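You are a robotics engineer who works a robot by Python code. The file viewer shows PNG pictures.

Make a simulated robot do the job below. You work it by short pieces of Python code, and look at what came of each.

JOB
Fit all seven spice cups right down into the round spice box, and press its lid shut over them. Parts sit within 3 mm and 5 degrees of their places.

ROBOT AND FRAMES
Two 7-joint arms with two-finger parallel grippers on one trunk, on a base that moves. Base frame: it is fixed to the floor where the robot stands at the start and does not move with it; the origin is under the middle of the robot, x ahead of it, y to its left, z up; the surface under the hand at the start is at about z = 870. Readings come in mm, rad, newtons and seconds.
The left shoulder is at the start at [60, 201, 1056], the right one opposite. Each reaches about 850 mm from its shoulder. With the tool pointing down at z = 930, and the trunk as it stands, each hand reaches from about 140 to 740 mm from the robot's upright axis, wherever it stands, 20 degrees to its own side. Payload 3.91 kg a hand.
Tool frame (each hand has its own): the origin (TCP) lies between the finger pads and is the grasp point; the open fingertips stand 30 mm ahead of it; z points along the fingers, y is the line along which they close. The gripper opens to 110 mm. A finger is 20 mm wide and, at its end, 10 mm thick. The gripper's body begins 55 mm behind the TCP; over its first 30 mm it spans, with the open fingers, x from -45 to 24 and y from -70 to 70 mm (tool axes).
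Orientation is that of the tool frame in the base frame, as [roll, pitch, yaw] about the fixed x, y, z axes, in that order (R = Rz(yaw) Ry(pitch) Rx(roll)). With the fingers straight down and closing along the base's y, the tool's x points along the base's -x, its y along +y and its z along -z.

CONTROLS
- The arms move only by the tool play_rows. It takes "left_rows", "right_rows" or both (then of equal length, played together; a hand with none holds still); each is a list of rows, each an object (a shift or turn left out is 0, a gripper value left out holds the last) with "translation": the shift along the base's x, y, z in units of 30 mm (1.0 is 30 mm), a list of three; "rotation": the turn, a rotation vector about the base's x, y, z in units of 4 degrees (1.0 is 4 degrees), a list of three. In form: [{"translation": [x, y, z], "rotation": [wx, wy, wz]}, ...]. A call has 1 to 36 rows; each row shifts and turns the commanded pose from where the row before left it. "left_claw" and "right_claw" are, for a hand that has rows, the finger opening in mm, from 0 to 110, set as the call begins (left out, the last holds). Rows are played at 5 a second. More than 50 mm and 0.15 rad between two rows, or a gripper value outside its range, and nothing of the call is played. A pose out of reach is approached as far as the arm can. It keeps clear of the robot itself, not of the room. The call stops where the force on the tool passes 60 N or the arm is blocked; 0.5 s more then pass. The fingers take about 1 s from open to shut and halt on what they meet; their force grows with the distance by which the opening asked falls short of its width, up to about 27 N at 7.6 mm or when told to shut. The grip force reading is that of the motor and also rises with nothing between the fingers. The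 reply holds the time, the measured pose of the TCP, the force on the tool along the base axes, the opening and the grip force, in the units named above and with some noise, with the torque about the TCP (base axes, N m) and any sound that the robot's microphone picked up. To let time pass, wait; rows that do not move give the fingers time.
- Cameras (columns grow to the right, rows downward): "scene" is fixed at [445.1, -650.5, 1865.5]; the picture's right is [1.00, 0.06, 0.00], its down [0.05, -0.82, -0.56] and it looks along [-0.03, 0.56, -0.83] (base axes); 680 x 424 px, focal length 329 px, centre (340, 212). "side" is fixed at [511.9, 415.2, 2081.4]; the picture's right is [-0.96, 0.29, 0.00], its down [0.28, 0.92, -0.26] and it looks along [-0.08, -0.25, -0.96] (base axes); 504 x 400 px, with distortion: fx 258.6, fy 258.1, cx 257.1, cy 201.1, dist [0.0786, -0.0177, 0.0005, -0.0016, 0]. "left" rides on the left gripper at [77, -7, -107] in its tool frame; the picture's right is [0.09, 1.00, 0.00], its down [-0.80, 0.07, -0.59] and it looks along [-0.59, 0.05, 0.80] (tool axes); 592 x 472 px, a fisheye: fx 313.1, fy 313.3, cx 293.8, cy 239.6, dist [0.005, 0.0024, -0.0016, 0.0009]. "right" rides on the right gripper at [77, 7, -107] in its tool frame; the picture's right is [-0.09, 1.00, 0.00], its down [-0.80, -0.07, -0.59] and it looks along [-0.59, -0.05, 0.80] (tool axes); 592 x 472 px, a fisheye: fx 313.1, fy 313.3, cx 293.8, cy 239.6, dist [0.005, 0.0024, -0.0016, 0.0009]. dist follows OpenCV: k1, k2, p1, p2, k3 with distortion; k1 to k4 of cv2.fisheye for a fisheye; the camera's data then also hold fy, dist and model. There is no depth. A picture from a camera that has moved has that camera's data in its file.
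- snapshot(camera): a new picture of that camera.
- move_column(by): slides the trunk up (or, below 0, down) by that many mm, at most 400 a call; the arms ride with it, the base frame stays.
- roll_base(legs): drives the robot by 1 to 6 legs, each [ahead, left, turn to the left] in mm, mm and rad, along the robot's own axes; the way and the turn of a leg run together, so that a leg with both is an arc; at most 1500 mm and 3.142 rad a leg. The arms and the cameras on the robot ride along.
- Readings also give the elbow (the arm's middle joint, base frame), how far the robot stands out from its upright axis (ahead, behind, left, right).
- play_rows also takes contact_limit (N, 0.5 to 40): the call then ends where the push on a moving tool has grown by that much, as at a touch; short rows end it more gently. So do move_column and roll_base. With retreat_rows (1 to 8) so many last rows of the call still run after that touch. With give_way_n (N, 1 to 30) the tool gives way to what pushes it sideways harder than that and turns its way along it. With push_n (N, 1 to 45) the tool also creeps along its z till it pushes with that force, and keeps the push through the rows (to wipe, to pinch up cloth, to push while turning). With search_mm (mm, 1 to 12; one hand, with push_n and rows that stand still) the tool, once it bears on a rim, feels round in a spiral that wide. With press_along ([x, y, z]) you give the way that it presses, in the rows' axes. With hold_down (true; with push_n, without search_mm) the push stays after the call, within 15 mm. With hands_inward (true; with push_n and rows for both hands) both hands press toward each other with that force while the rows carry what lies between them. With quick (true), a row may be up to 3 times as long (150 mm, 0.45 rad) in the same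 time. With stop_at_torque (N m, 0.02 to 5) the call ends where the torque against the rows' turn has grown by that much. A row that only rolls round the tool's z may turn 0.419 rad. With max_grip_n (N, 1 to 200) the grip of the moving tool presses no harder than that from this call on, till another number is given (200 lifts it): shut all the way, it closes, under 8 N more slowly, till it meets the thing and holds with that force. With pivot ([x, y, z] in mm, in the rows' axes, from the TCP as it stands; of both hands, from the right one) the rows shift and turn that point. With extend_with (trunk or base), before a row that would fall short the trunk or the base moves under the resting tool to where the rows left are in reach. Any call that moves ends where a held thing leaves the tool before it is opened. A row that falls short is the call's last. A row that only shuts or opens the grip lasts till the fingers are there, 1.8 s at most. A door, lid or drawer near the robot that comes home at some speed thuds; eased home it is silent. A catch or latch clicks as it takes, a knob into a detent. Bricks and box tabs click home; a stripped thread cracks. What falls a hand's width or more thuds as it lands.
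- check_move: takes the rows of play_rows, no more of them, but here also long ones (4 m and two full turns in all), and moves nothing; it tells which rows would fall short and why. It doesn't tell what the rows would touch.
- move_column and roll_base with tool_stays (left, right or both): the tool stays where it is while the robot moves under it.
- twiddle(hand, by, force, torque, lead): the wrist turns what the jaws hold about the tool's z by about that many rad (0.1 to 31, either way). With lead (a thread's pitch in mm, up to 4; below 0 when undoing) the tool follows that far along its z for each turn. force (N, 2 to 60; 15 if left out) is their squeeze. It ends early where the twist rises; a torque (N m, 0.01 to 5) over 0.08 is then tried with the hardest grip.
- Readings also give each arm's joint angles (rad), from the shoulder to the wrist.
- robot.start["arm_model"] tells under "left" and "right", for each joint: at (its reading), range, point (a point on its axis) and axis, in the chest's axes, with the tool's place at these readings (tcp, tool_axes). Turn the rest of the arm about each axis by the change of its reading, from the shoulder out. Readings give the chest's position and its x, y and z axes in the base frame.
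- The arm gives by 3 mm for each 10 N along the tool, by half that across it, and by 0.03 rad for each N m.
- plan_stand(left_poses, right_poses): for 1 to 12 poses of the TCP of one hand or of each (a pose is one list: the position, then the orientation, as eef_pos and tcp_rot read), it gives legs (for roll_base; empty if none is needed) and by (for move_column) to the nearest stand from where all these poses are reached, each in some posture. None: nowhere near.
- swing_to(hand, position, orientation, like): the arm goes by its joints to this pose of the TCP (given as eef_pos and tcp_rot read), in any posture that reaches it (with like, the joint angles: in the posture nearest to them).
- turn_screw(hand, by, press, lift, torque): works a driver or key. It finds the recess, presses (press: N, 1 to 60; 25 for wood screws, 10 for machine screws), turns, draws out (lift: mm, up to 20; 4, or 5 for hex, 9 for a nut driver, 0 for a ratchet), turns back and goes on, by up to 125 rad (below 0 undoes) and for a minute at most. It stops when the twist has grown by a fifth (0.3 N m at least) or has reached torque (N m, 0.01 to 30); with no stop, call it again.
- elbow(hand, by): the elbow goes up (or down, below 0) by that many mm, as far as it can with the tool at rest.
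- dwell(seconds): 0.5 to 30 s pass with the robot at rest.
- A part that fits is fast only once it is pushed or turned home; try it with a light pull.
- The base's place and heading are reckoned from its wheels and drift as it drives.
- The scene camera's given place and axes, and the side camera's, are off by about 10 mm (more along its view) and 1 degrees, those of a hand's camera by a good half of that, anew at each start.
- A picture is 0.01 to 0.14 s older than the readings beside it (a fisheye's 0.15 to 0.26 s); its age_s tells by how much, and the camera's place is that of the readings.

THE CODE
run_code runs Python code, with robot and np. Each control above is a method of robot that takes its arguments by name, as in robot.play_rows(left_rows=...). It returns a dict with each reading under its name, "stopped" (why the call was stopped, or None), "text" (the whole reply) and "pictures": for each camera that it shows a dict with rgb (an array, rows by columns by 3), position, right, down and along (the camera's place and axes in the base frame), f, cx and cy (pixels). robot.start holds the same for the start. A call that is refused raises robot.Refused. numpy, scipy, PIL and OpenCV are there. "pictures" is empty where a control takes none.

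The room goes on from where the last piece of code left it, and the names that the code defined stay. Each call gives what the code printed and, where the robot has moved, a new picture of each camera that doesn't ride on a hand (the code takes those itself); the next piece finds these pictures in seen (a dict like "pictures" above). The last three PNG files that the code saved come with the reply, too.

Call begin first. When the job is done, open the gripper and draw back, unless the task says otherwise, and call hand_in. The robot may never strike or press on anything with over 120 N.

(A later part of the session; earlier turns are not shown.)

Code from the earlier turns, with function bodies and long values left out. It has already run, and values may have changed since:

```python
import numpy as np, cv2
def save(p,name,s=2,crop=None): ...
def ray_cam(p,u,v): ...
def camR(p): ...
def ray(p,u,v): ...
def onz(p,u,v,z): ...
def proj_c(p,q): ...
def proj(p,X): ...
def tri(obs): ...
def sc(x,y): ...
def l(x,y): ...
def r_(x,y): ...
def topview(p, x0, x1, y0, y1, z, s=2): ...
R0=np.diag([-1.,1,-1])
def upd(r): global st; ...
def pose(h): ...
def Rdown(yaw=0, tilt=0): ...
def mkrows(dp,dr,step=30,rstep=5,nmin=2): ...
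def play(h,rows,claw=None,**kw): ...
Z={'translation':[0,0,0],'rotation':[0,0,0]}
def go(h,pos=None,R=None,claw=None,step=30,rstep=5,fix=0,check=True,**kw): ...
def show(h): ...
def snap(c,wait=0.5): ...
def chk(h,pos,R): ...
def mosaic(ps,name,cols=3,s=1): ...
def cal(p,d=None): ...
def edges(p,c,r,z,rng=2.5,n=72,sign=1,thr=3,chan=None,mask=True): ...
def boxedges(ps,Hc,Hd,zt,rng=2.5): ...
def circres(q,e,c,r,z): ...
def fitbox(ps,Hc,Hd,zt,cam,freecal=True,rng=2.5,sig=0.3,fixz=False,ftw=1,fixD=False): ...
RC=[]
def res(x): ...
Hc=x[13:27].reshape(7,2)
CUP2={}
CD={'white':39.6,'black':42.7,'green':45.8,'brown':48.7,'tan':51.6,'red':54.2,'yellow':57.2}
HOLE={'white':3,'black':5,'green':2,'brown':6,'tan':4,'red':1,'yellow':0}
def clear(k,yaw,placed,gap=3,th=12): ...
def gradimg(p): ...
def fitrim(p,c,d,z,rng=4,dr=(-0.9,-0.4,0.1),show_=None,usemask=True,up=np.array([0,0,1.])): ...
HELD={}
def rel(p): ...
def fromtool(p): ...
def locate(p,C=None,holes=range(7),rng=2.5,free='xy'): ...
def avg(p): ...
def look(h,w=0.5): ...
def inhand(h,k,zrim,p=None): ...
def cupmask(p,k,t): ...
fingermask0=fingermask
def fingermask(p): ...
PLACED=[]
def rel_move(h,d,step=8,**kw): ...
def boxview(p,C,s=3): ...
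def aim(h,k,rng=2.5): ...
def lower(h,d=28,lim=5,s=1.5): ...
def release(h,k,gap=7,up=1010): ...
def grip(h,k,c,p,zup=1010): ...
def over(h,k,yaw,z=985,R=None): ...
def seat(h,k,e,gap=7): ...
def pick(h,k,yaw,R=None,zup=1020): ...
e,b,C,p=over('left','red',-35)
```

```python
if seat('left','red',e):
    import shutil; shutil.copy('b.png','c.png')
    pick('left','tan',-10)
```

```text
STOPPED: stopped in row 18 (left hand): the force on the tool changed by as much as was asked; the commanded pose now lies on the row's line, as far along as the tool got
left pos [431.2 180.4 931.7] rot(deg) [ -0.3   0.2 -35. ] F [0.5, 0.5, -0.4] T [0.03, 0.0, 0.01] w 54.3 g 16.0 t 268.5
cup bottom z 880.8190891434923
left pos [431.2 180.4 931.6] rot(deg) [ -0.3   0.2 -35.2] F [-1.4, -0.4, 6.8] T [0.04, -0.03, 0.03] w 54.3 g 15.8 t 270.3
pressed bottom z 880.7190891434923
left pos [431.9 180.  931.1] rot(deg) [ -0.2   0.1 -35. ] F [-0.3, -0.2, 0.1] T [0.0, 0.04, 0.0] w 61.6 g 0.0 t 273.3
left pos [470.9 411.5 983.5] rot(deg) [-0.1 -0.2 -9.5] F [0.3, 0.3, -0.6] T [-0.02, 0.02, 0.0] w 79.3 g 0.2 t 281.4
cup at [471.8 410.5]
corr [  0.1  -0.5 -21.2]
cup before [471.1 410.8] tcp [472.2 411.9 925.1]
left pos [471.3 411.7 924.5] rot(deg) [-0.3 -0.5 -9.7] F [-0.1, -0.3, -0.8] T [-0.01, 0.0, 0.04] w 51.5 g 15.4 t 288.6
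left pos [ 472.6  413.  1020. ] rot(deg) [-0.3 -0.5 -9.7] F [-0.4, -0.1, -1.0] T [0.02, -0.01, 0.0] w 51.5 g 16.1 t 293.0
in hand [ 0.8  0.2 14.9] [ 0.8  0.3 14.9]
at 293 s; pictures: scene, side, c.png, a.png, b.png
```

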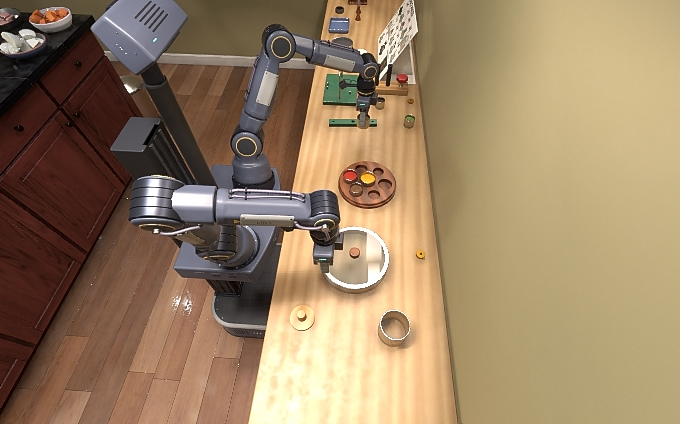

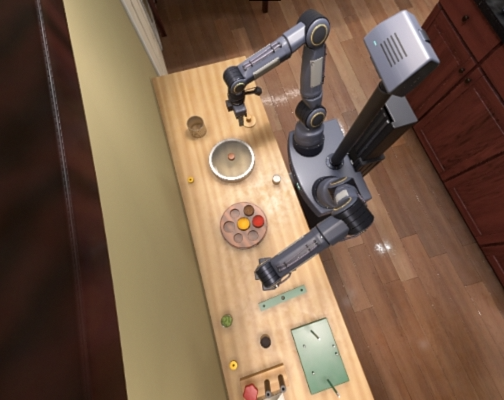

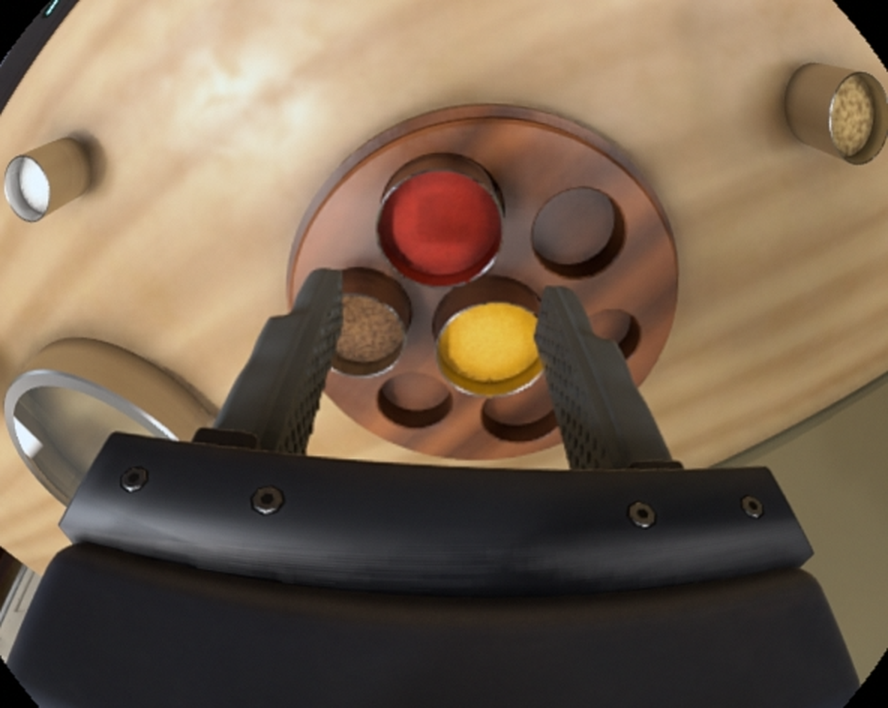

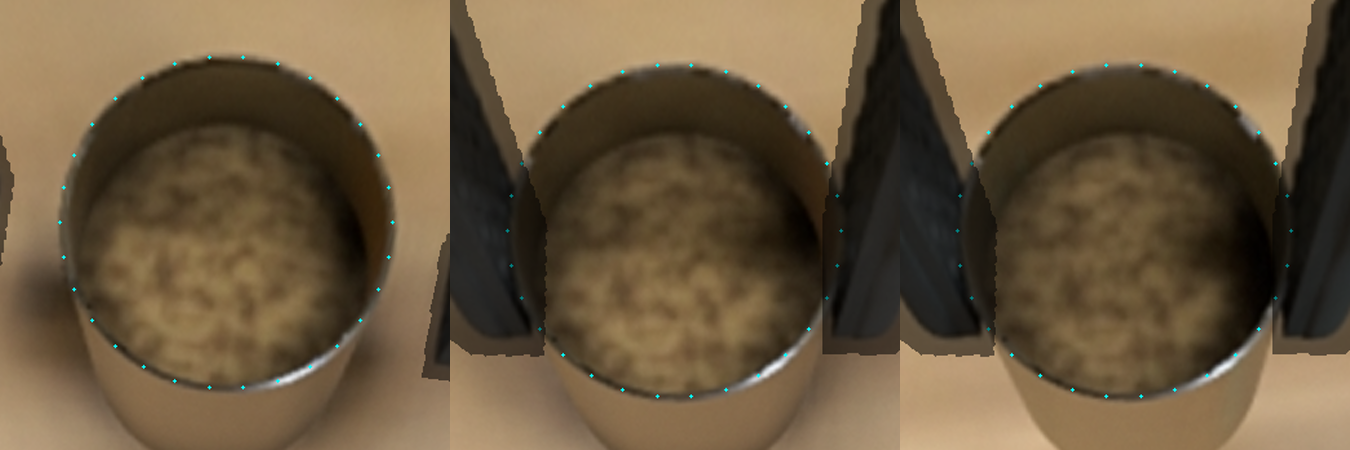

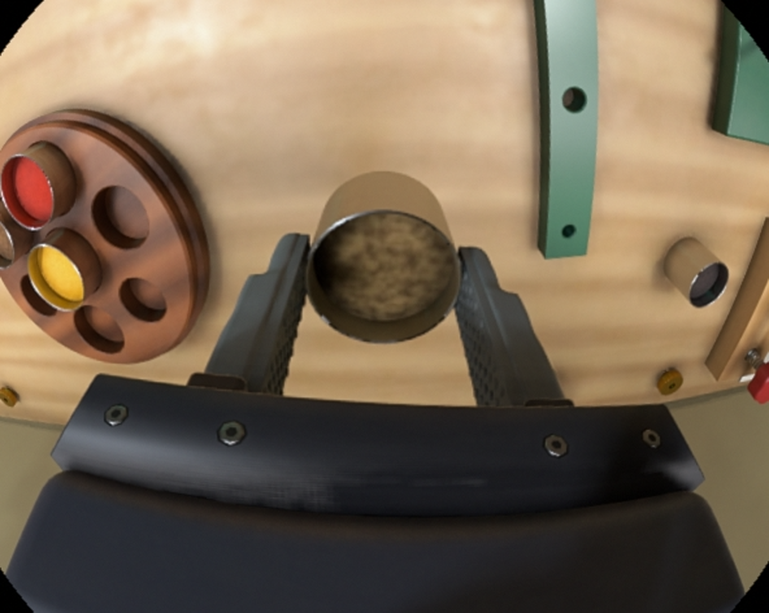

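```python
e,b,C,p=over('left','tan',-10)
```

```text
box shift [-0.1 -0.   4.1] rms 0.58 n 212 bottom [565.7 166.6 930.3] need [-0.6 -3.5] tilt [-0.2 -0.1]
box shift [0.2 0.7 2.8] rms 0.75 n 204 bottom [564.9 162.1 902.6] need [0.6 1.6] tilt [-0.2 -0.1]
at 302 s; pictures: scene, side, a.png
```

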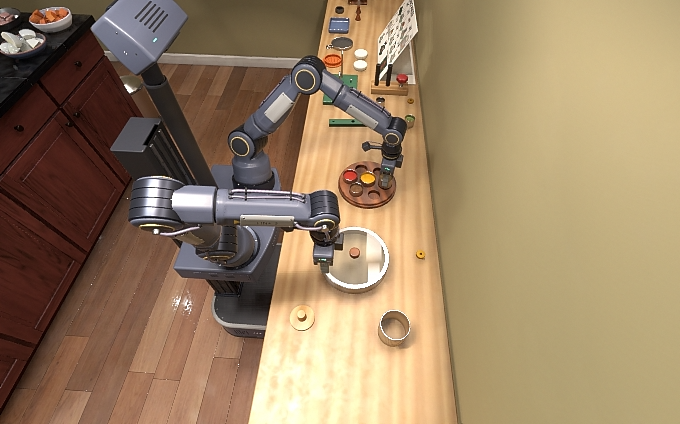

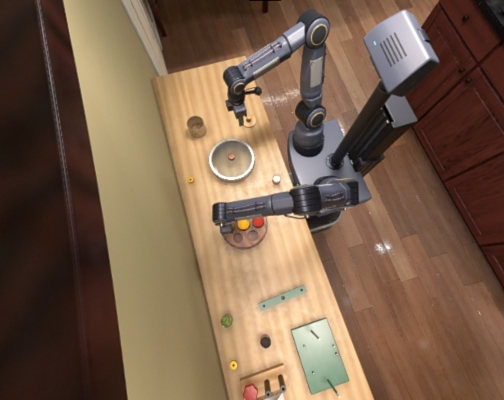

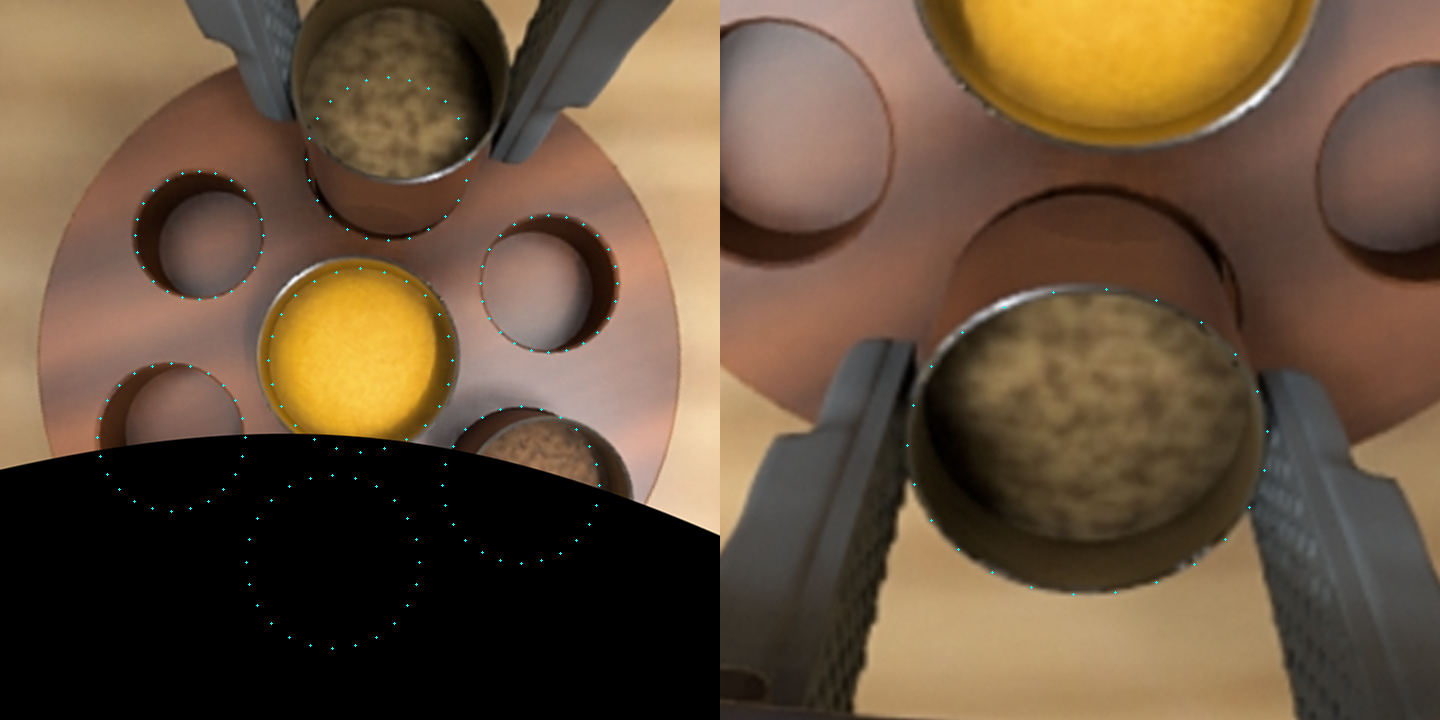

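```python
if seat('left','tan',e):
    shutil.copy('b.png','c.png')
    go('left',[500,160,1050],None,check=False)
    go('right',[380,-330,1100],Rdown(0),check=False)
    for y in (-60,-30,0,30,60,80): print(y,chk('left',[281,5,923],Rdown(y))[:150],'|',chk('left',[540,226,930],Rdown(y))[:150])
    for k in('green','black'):
        for y,t in ((0,0),(30,0),(30,10),(30,20),(45,20)): print(k,y,t,chk('left',np.r_[CUP2[k][:2],923],Rdown(y,t))[:350])
```

```text
STOPPED: stopped in row 18 (left hand): the force on the tool changed by as much as was asked; the commanded pose now lies on the row's line, as far along as the tool got
left pos [566.2 162.5 934.3] rot(deg) [ -0.3  -0.1 -10.4] F [-0.2, -1.4, -0.1] T [-0.09, -0.02, 0.04] w 51.5 g 15.6 t 307.0
cup bottom z 879.4257355537458
left pos [566.2 162.5 934.2] rot(deg) [ -0.3  -0.1 -10.4] F [-0.1, -0.7, 6.9] T [-0.02, 0.04, 0.0] w 51.5 g 15.9 t 308.8
pressed bottom z 879.3257355537459
left pos [566.2 162.7 933.9] rot(deg) [ -0.3   0.1 -10.5] F [-0.6, 0.1, -0.2] T [0.02, -0.01, 0.03] w 58.0 g 0.0 t 311.4
-60 every row is in reach | every row is in reach
-30 every row is in reach | every row is in reach
0 every row is in reach | every row is in reach
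30 every row is in reach | every row is in reach
60 every row is in reach | every row is in reach
80 every row is in reach | every row is in reach
green 0 0 left hand would fall short: row 10, 11, 12 (row 10: joint 4 at its end (1 is at the shoulder); short by 7.0 mm and 0.0 rad; no clear posture reaches the last pose from here; it does with the base 200.0 mm ahead and 0.0 to the left; with extend_with the robot looks for a place from which the rows are in reach)
green 30 0 left hand would fall short: row 10, 11, 12 (row 10: joint 4 at its end (1 is at the shoulder); short by 7.0 mm and 0.017 rad; no clear posture reaches the last pose from here; it does with the base 200.0 mm ahead and 0.0 to the left; it does with the tool turned by [0.262, -0.454, 0.0] rad about the base axes; with extend_with the robot looks for a
green 30 10 left hand would fall short: row 12 (row 12: joint 4 at its end (1 is at the shoulder); short by 33.0 mm and 0.052 rad; no clear posture reaches the last pose from here; it does with the base 100.0 mm ahead and 0.0 to the left; it does with the tool turned by [0.262, -0.454, 0.0] rad about the base axes; with extend_with the robot looks for a place 
green 30 20 every row is in reach
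green 45 20 every row is in reach
black 0 0 left hand would fall short: row 12 (row 12: joint 4 at its end (1 is at the shoulder); short by 35.0 mm and 0.017 rad; no clear posture reaches the last pose from here; it does with the base 71.0 mm ahead and 71.0 to the left; it does with the tool turned by [0.367, -0.367, 0.0] rad about the base axes; with extend_with the robot looks for a place 
black 30 0 left hand would fall short: row 12 (row 12: joint 4 at its end (1 is at the shoulder); short by 35.0 mm and 0.052 rad; no clear posture reaches the last pose from here; it does with the base 71.0 mm ahead and 71.0 to the left; it does with the tool turned by [0.506, -0.14, 0.0] rad about the base axes; with extend_with the robot looks for a place f
black 30 10 every row is in reach
black 30 20 every row is in reach
black 45 20 every row is in reach
at 318 s; pictures: scene, side, b.png, c.png
```

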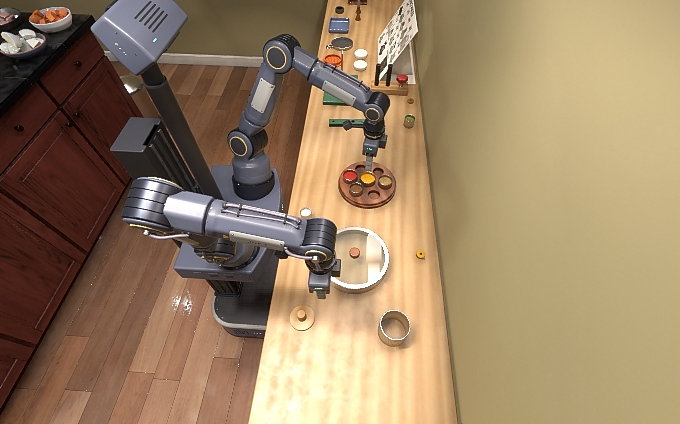

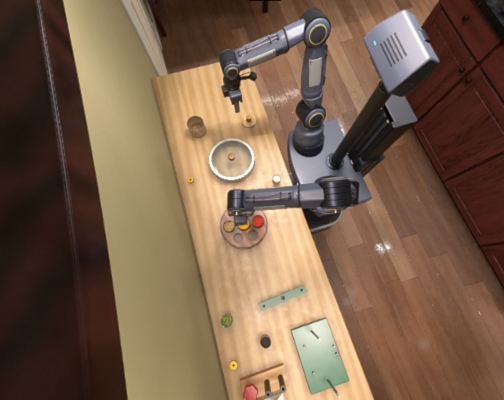

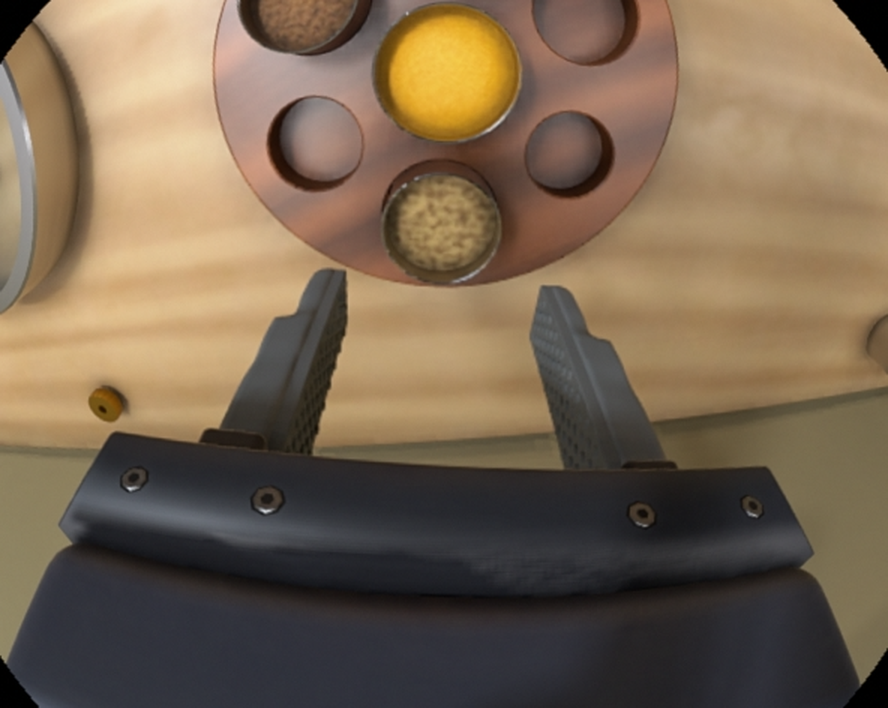

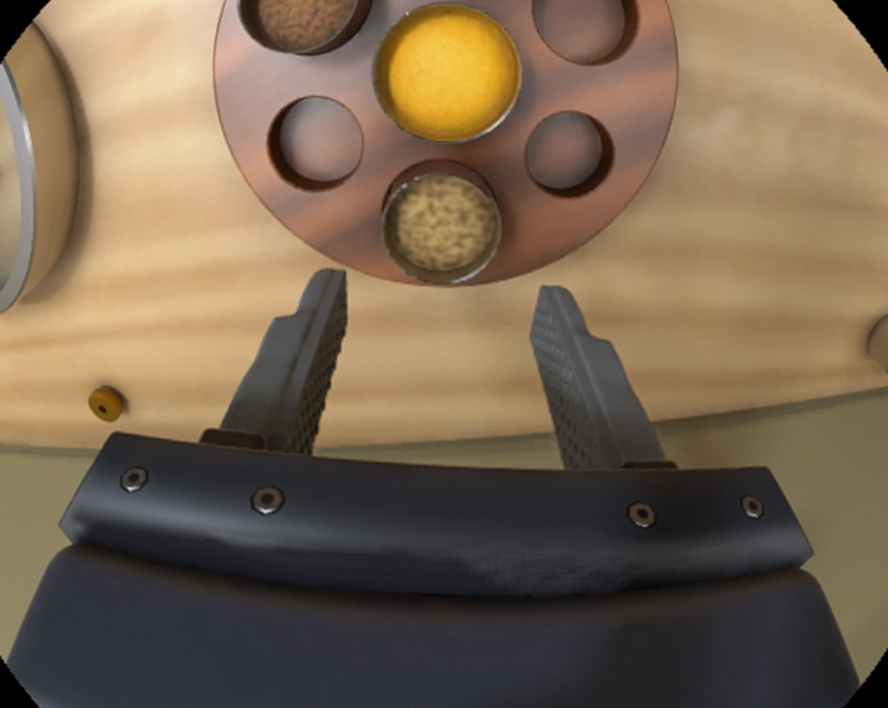

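```python
pick('left','white',0); shutil.copy('a.png','c.png')
e,b,C,p=over('left','white',80)
```

```text
left pos [279.2   1.8 983.6] rot(deg) [ 0.1 -0.1  0.2] F [0.0, -0.2, 0.2] T [0.02, -0.01, 0.01] w 67.6 g 0.0 t 322.5
cup at [280.7   5. ]
corr [  0.1  -0.6 -24.1]
cup before [281.2   5.1] tcp [281.5   4.3 922.3]
left pos [283.3   3.8 921.6] rot(deg) [0.1 0.5 0.2] F [-1.6, 0.2, 3.1] T [-0.04, 0.01, 0.01] w 38.9 g 15.3 t 330.3
left pos [ 281.9    6.3 1018.8] rot(deg) [0.3 0.3 0.1] F [-0.1, -0.5, -0.1] T [-0.02, 0.02, 0.0] w 38.9 g 15.3 t 334.5
in hand [ 0.6  0.  12.2] [ 0.6 -0.2 12.2]
box shift [ 0.4 -0.5 -0.8] rms 0.47 n 108 bottom [541.3 227.7 933.4] need [-1.  -2.4] tilt [0.  0.1]
box shift [-0.4  0.2 -0.6] rms 0.40 n 74 bottom [538.1 224.6 902.1] need [1.5 1.3] tilt [0.  0.1]
at 346 s; pictures: scene, side, b.png, c.png, a.png
```

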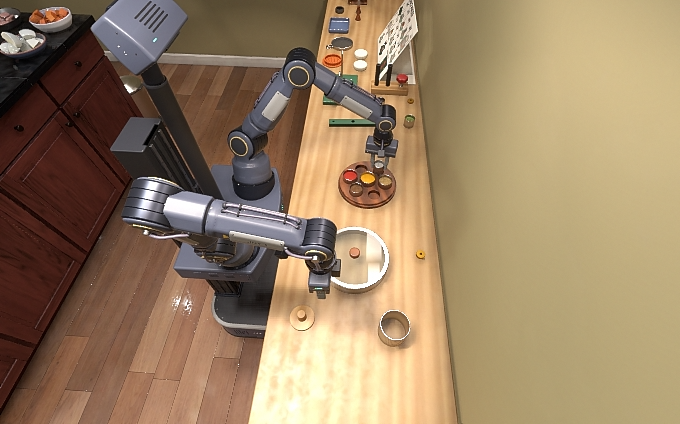

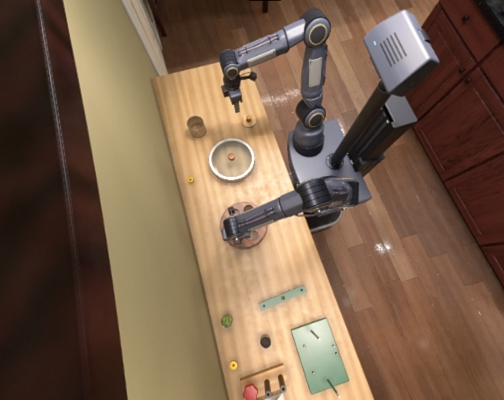

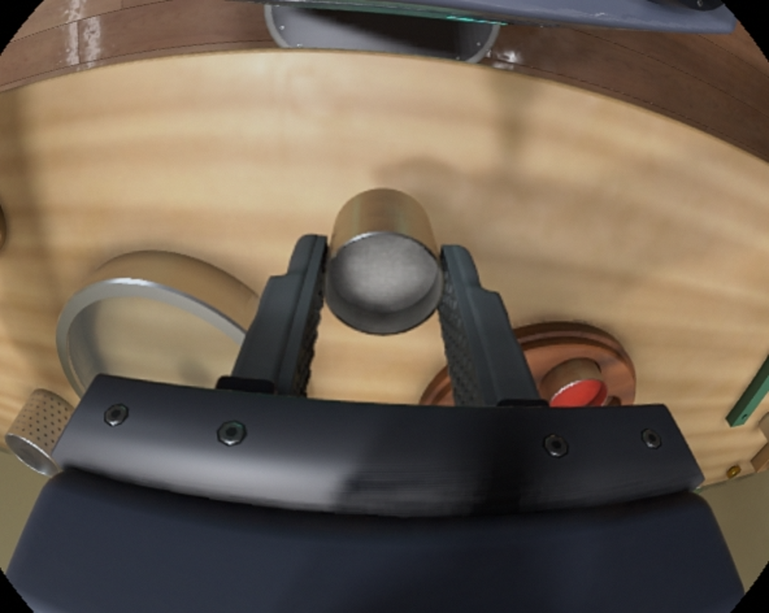

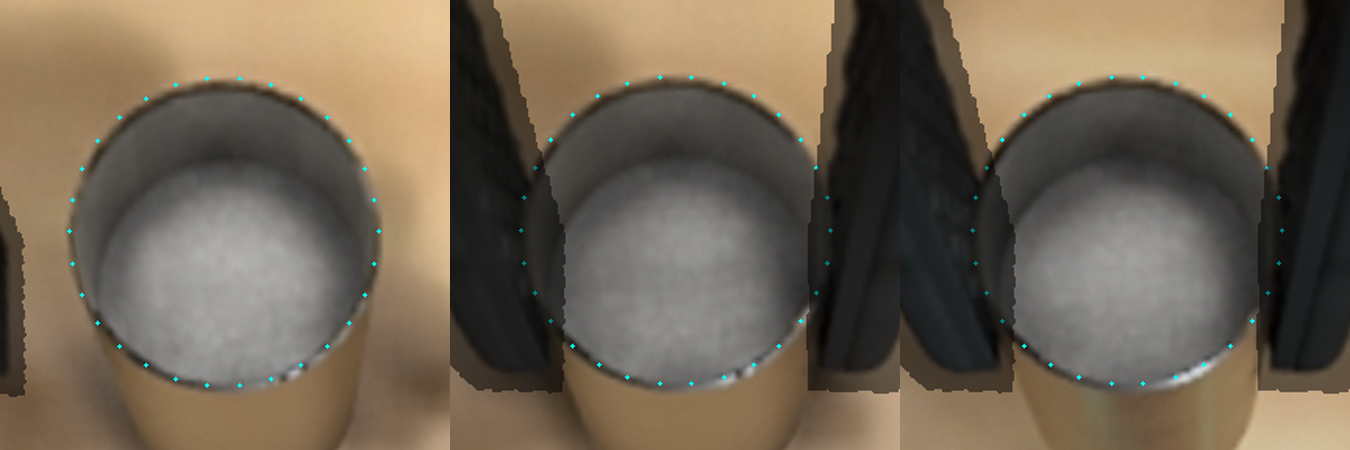

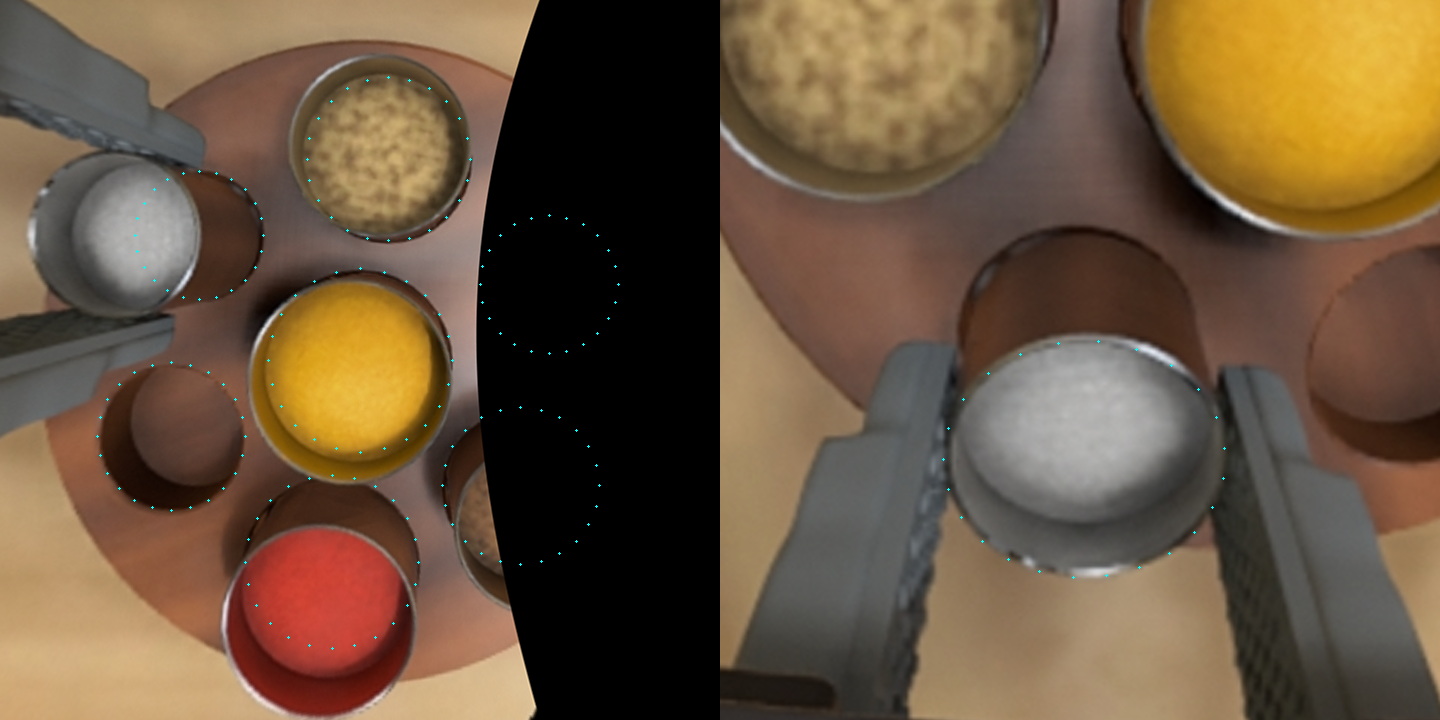

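```python
HELD['left'][0]+=0.4
rel_move('left',[1.5,1.7,0]); e,b,C,p=aim('left','white')
seat('left','white',e*0.8)
```

```text
box shift [-0.7 -0.8 -1.8] rms 0.58 n 89 bottom [540.3 224.8 902.9] need [-0.9  0.1] tilt [0.  0.1]
STOPPED: stopped in row 17 (left hand): the force on the tool changed by as much as was asked; the commanded pose now lies on the row's line, as far along as the tool got
left pos [540.7 227.7 932.7] rot(deg) [-0.  -0.1 80.2] F [0.3, -0.4, -0.4] T [0.01, 0.0, -0.03] w 38.9 g 15.5 t 352.0
cup bottom z 880.4760741420813
left pos [540.9 227.8 932.4] rot(deg) [ 0.1 -0.1 80.2] F [-1.1, 0.8, 6.0] T [-0.03, 0.07, -0.02] w 38.9 g 15.8 t 353.8
pressed bottom z 880.1760741420812
left pos [541.3 226.8 931.6] rot(deg) [ 0.1 -0.1 80.2] F [0.7, 0.8, -0.2] T [0.0, 0.0, 0.0] w 45.9 g 0.1 t 356.7
at 360 s; pictures: scene, side, a.png, b.png
```

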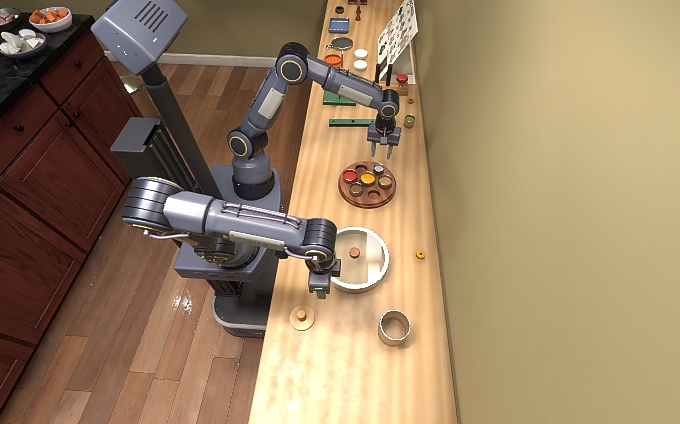

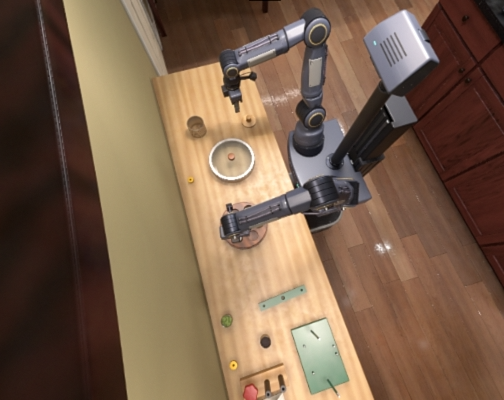

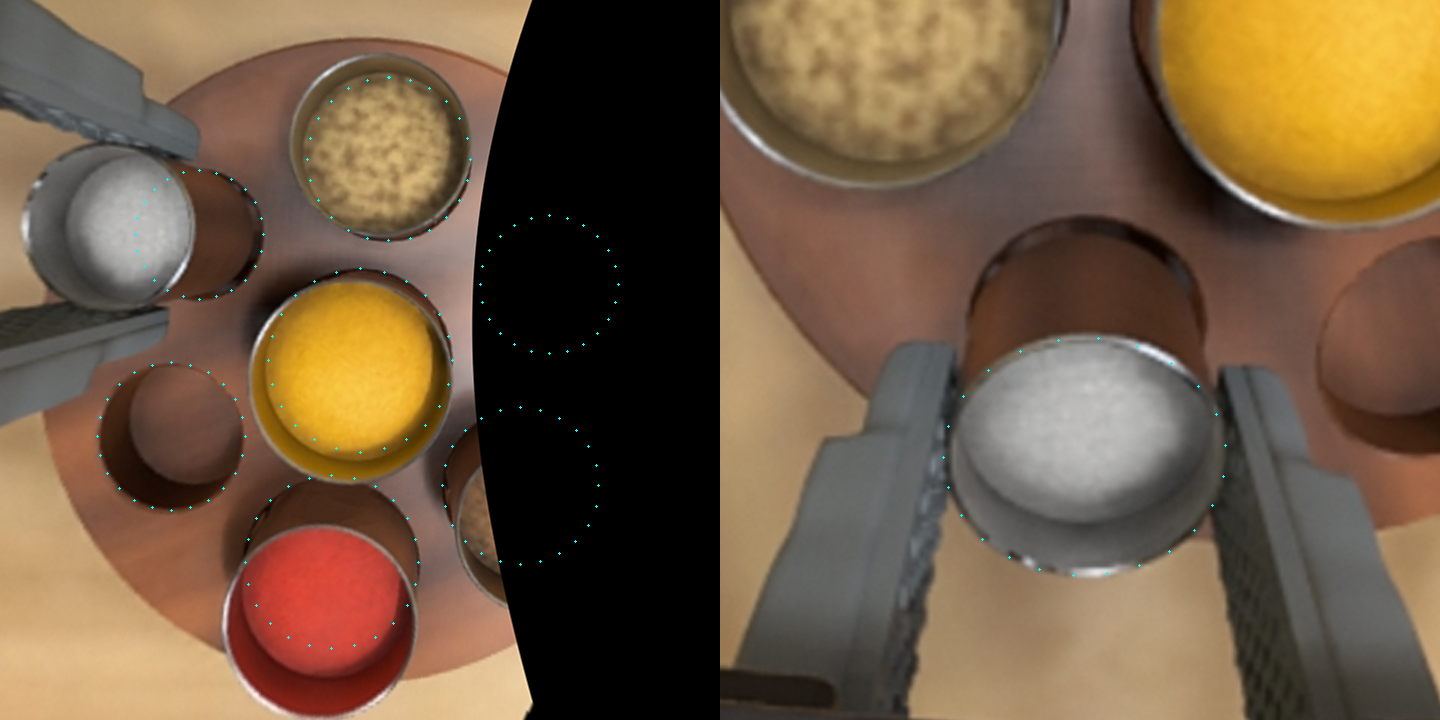

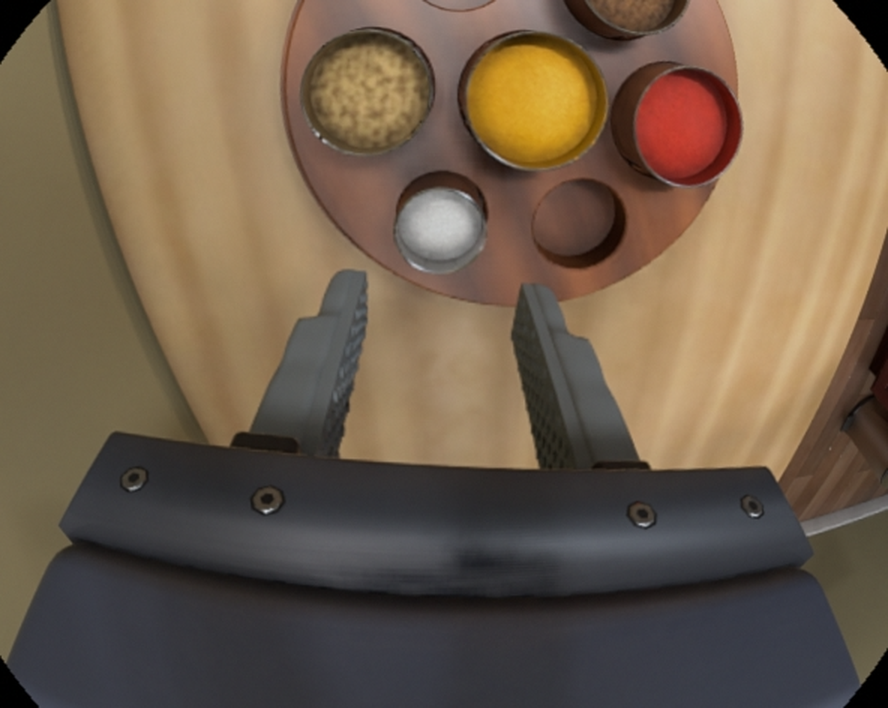

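```python
go('left',[480,200,1080],Rdown(30),check=False); go('left',[420,200,1100],Rdown(0),claw=110,check=False)
for p_ in (RC[1],RC[6]):
    q=cal(p_)
    print([onz(q,u,v,870).round() for u,v in ([(150,23),(295,14),(440,17)] if p_ is RC[1] else [(100,66),(295,27),(440,33)])])
r=upd(robot.roll_base(legs=[[0,300,0]])); print(r['text'])
go('left',[480,172,1060],Rdown(0),check=False); p=look('left'); save(p,'a.png',1.5)
save(boxview(p,Hc),'b.png',1)
```

```text
[array([196., -94., 870.]), array([210.,  13., 870.]), array([211., 121., 870.])]
[array([ 204., -641.,  870.]), array([ 206., -483.,  870.]), array([ 210., -373.,  870.])]
t: 370.2
left_eef_pos: [418.7, 301.3, 1102.2]
left_tcp_rot: [-3.136, -0.001, -3.14]
left_contact_force: [0.6, -0.8, -0.9]
left_torque: [0.0, -0.02, 0.01]
left_width: 109.9
left_gripper_force: 0.1
left_joint angles: [-0.36, 0.206, -0.148, 1.672, -0.314, 1.351, 0.297]
left_elbow: [124.6, 392.8, 1375.5]
right_eef_pos: [379.9, -229.8, 1097.8]
right_tcp_rot: [3.138, -0.004, -3.137]
right_contact_force: [-0.5, 0.3, -0.1]
right_torque: [-0.03, 0.01, 0.02]
right_width: 54.9
right_gripper_force: 0.0
right_joint angles: [-0.037, 0.044, -0.15, 1.719, -0.347, 1.354, -0.047]
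right_elbow: [75.0, -215.2, 1373.1]
trunk travel left (down, up): [-499.0, 91.0]
robot x, y, heading: [1.5, 95.3, 0.001]
stands out: [464.0, 287.0, 359.0, 385.0]
chest position: [2.0, 99.8, 1056.0]
chest axes: [[1.0, 0.0003, -0.0013], [-0.0003, 1.0, 0.0002], [0.0013, -0.0002, 1.0]]
stops so far: 1
stopped in leg 1: the robot was blocked (the scanner: something stands in the base's way); the commanded pose is now the measured one
at 373 s; pictures: scene, side, a.png, b.png
```

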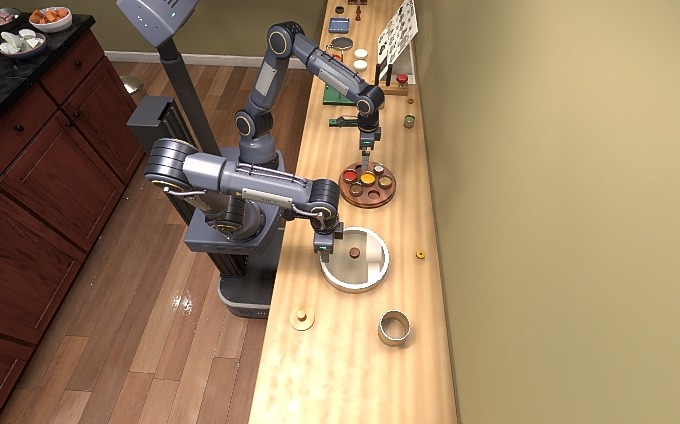

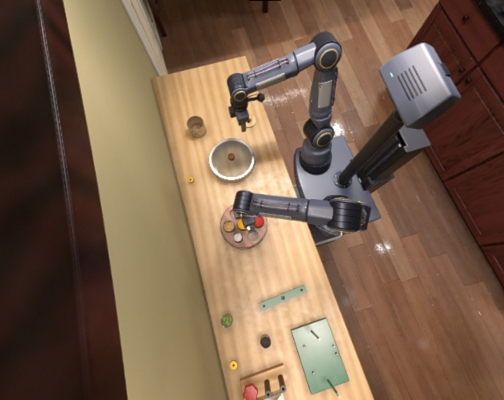

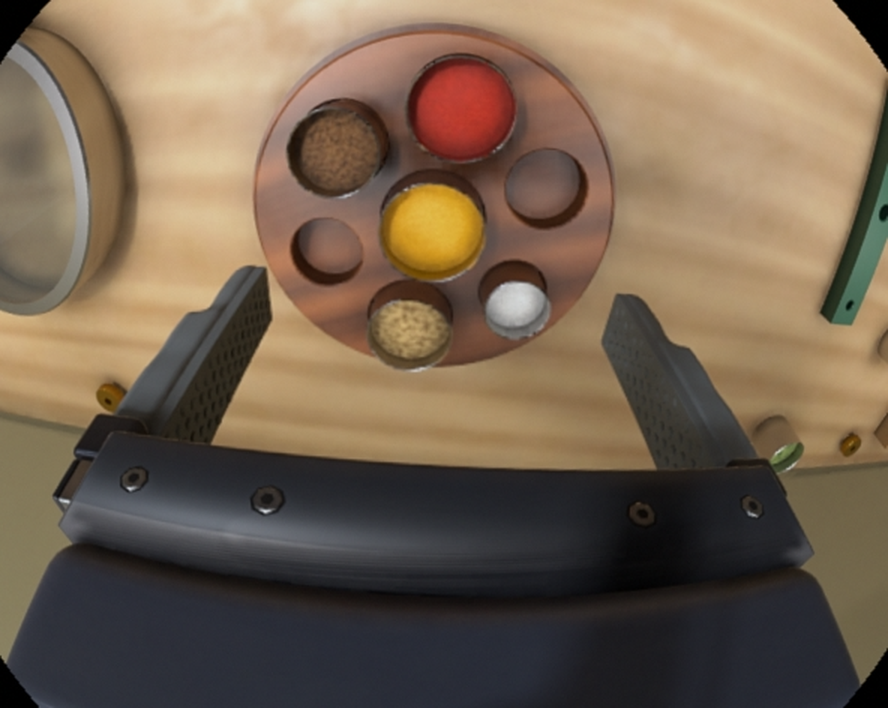

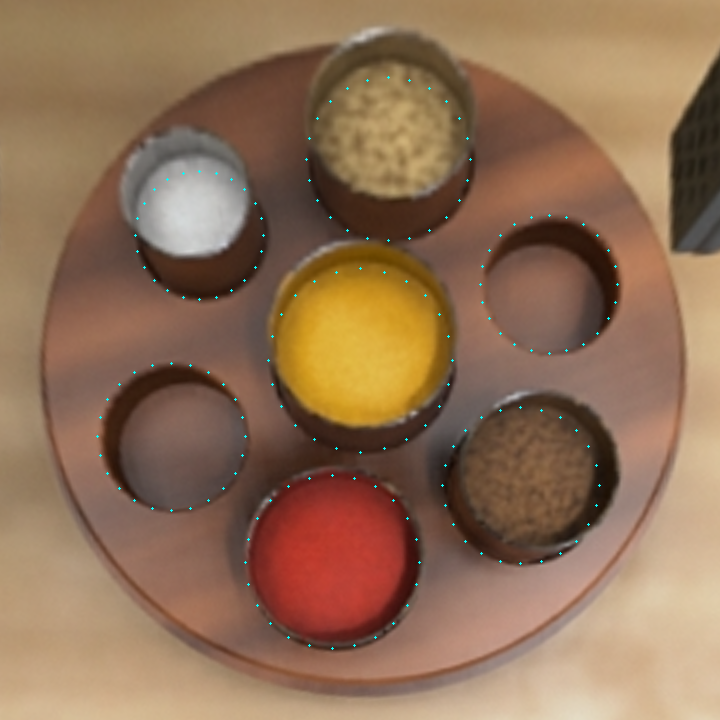

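```python
save(seen['scene'],'a.png',4,(60,20,340,260)); save(seen['side'],'b.png',4,(270,110,504,360))
for k in('green','black'):
    for y,t in ((0,0),(60,0),(20,5),(20,10),(20,15),(20,20)): print(k,y,t,chk('left',np.r_[CUP2[k][:2],923],Rdown(y,t))[:250])
```

```text
green 0 0 left hand would fall short: row 12 (row 12: joint 4 at its end (1 is at the shoulder); short by 18.0 mm and 0.0 rad; no clear posture reaches the last pose from here; it does with the base 100.0 mm ahead and 0.0 to the left; it does with the tool tur
green 60 0 left hand would fall short: row 12 (row 12: joint 4 at its end (1 is at the shoulder); short by 19.0 mm and 0.052 rad; no clear posture reaches the last pose from here; it does with the base 100.0 mm ahead and 0.0 to the left; it does with the tool t
green 20 5 every row is in reach
green 20 10 every row is in reach
green 20 15 every row is in reach
green 20 20 every row is in reach
black 0 0 every row is in reach
black 60 0 every row is in reach
black 20 5 every row is in reach
black 20 10 every row is in reach
black 20 15 every row is in reach
black 20 20 every row is in reach
at 373 s; pictures: scene, side, a.png, b.png
```

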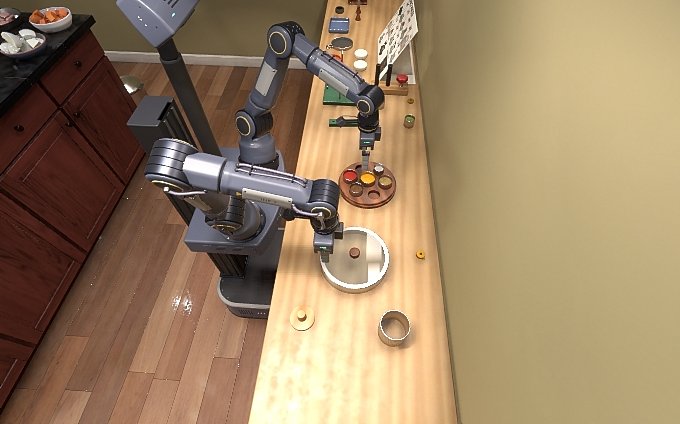

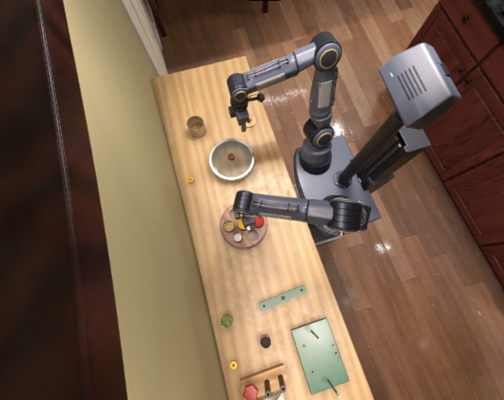

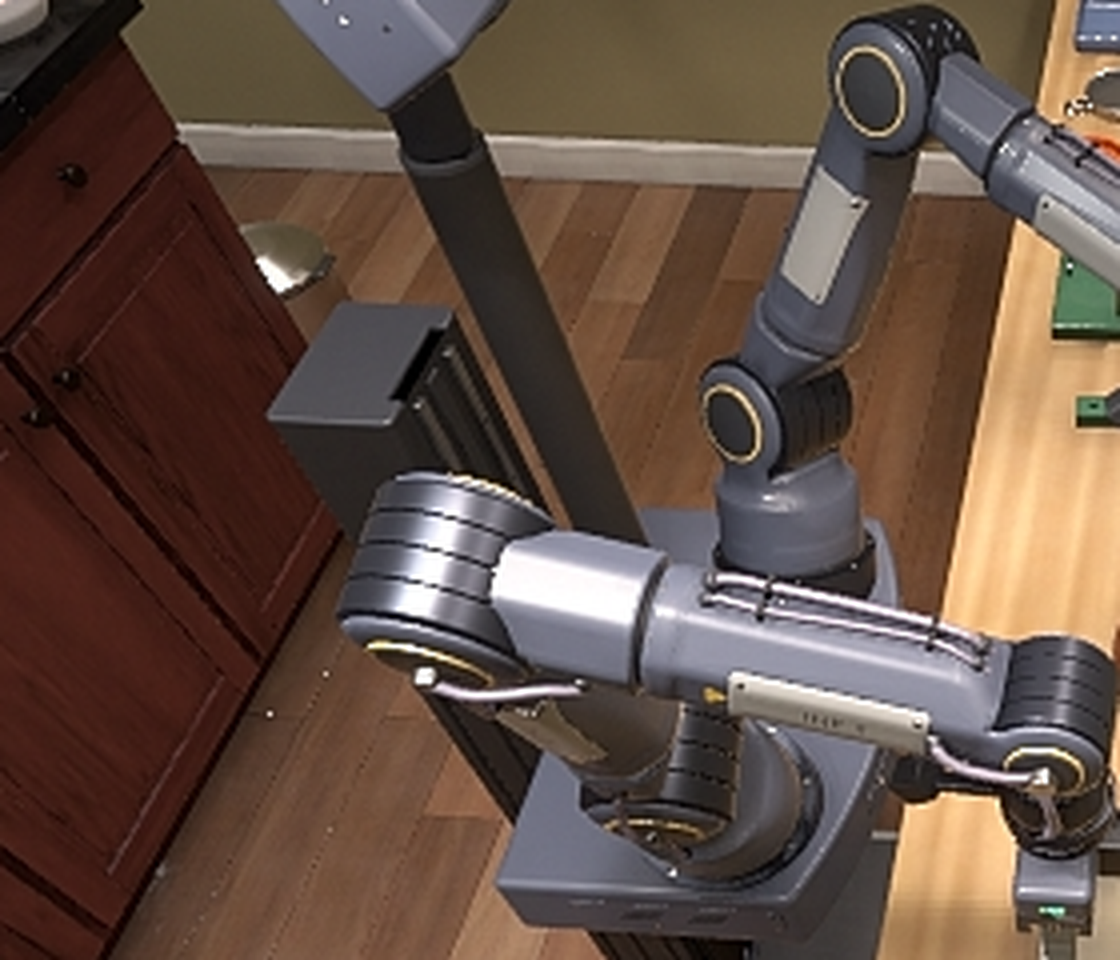

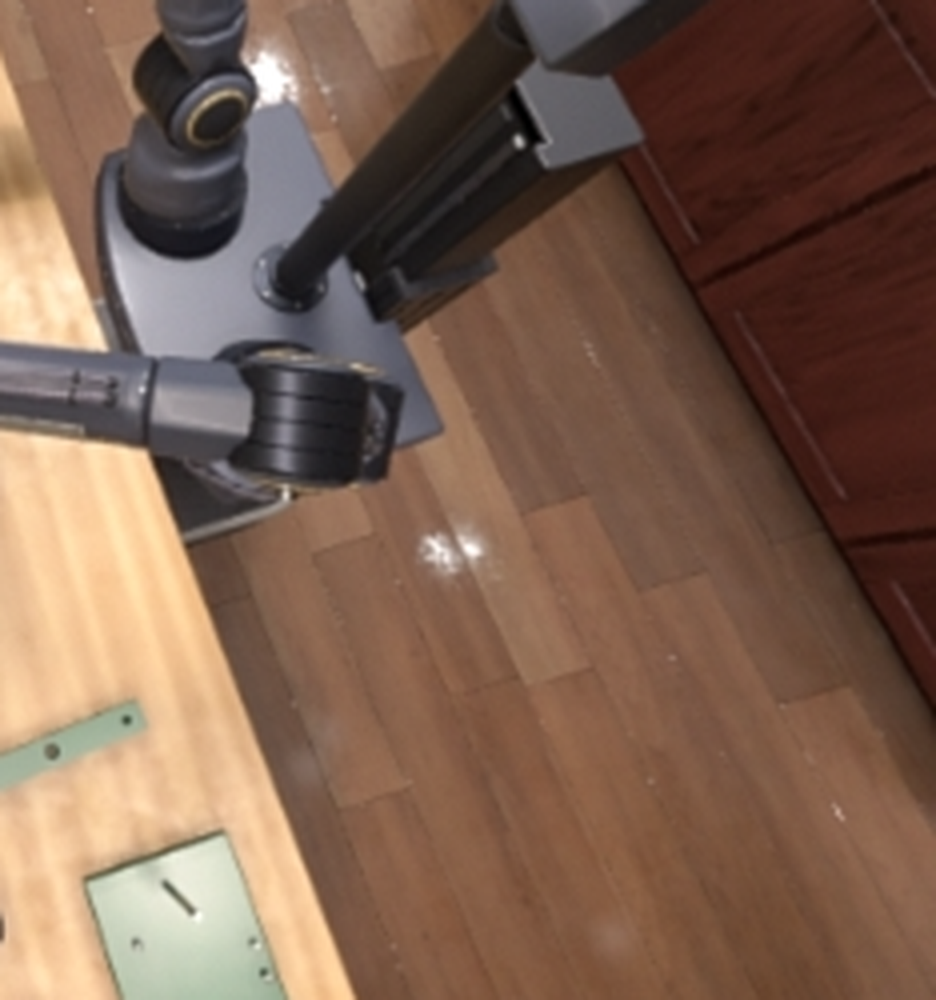

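```python
p=look('left'); p['mask']=cupmask(p,None,None); C,x,rms,n=locate(p,holes=[2,5]); print(x,rms,n)
HR=np.eye(3)
def inhand(h,k,zrim,p=None,c0=[0,0]):
    p=look(h) if p is None else p
    p2=dict(p); p2['tp']=np.zeros(3); p2['tR']=R0@HR.T; p2=fromtool(p2)
    o,im=fitrim(p2,c0,CD[k],-zrim)
    return R0.T@np.r_[o,-zrim],im,p
def cupmask(p,k,t):
    m=fingermask0(p)
    if k:
        a=np.linspace(0,6.283,40); r=CD[k]/2+1.5
        pts=np.vstack([np.c_[t[0]+r*np.cos(a),t[1]+r*np.sin(a),np.full(40,z)] for z in(t[2]-1,t[2]+41)])
        cv2.fillConvexPoly(m,cv2.convexHull(proj(cal(p),pts@(p['tR']@HR).T+p['tp']).astype(np.int32)),0)
    for o in PLACED:
        a=np.linspace(0,6.283,40); r=CD[o]/2+2.5; c=Hc[HOLE[o]]
        pts=np.vstack([np.c_[c[0]+r*np.cos(a),c[1]+r*np.sin(a),np.full(40,z)] for z in(896,920)])
        cv2.fillConvexPoly(m,cv2.convexHull(proj(cal(p),pts).astype(np.int32)),0)
    return m
def aim(h,k,rng=2.5):
    p=look(h); t=HELD[h]; V=p['tR']@HR
    p['mask']=cupmask(p,k,t)
    C,x,rms,n=locate(p,holes=[j for j in range(7) if j not in [HOLE[o] for o in PLACED]],rng=rng)
    b=p['tp']+V@(t+[0,0,40]); e=C[HOLE[k]]-b[:2]
    print('box shift',x[:3],'rms %.2f n %d'%(rms,n),'bottom',b,'need',e,'need(map)',Hc[HOLE[k]]-b[:2], 'tilt',np.degrees(V[:2,2]))
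    im=cv2.resize(np.asarray(p['rgb']).astype(np.uint8),None,fx=3,fy=3,interpolation=cv2.INTER_CUBIC)
    a=np.linspace(0,6.283,25); r=CD[k]/2
    for z in(t[2],t[2]+40):
        for u,v in proj(cal(p),np.c_[t[0]+r*np.cos(a),t[1]+r*np.sin(a),np.full(25,z)]@V.T+p['tp']): cv2.circle(im,(int(u*3+1.5),int(v*3+1.5)),1,(0,255,255),-1)
    save(np.hstack([boxview(p,C),im[200:920,520:1240]]),'a.png',1)
    return e,b,C,p
k='green'; c=CUP2[k]; R=Rdown(20,12); h='left'
offs=-21*R[:2,2]
for z in (1020,985,923): print(z,chk(h,np.r_[c[:2]+offs,z],R)[:150])
go(h,[600,480,1050],R,claw=74,check=False); go(h,np.r_[c[:2]+offs,990],R,step=15,check=False); p=look(h); show(h)
o,im=fitrim(p,c,CD[k],910,rng=6); print(o); save(im,'a.png',1); save(p,'b.png',1.5)
```

```text
[-1.  -1.2 -0.4 -0. ] 0.33657253875569565 139
1020 every row is in reach
985 every row is in reach
923 every row is in reach
left pos [671.8 539.2 993. ] rot(deg) [  0.2 -12.   19.7] F [-0.1, -0.2, -0.9] T [0.04, 0.02, -0.01] w 74.1 g 0.0 t 379.5
[680.4 539.7]
at 379 s; pictures: scene, side, a.png, b.png
```

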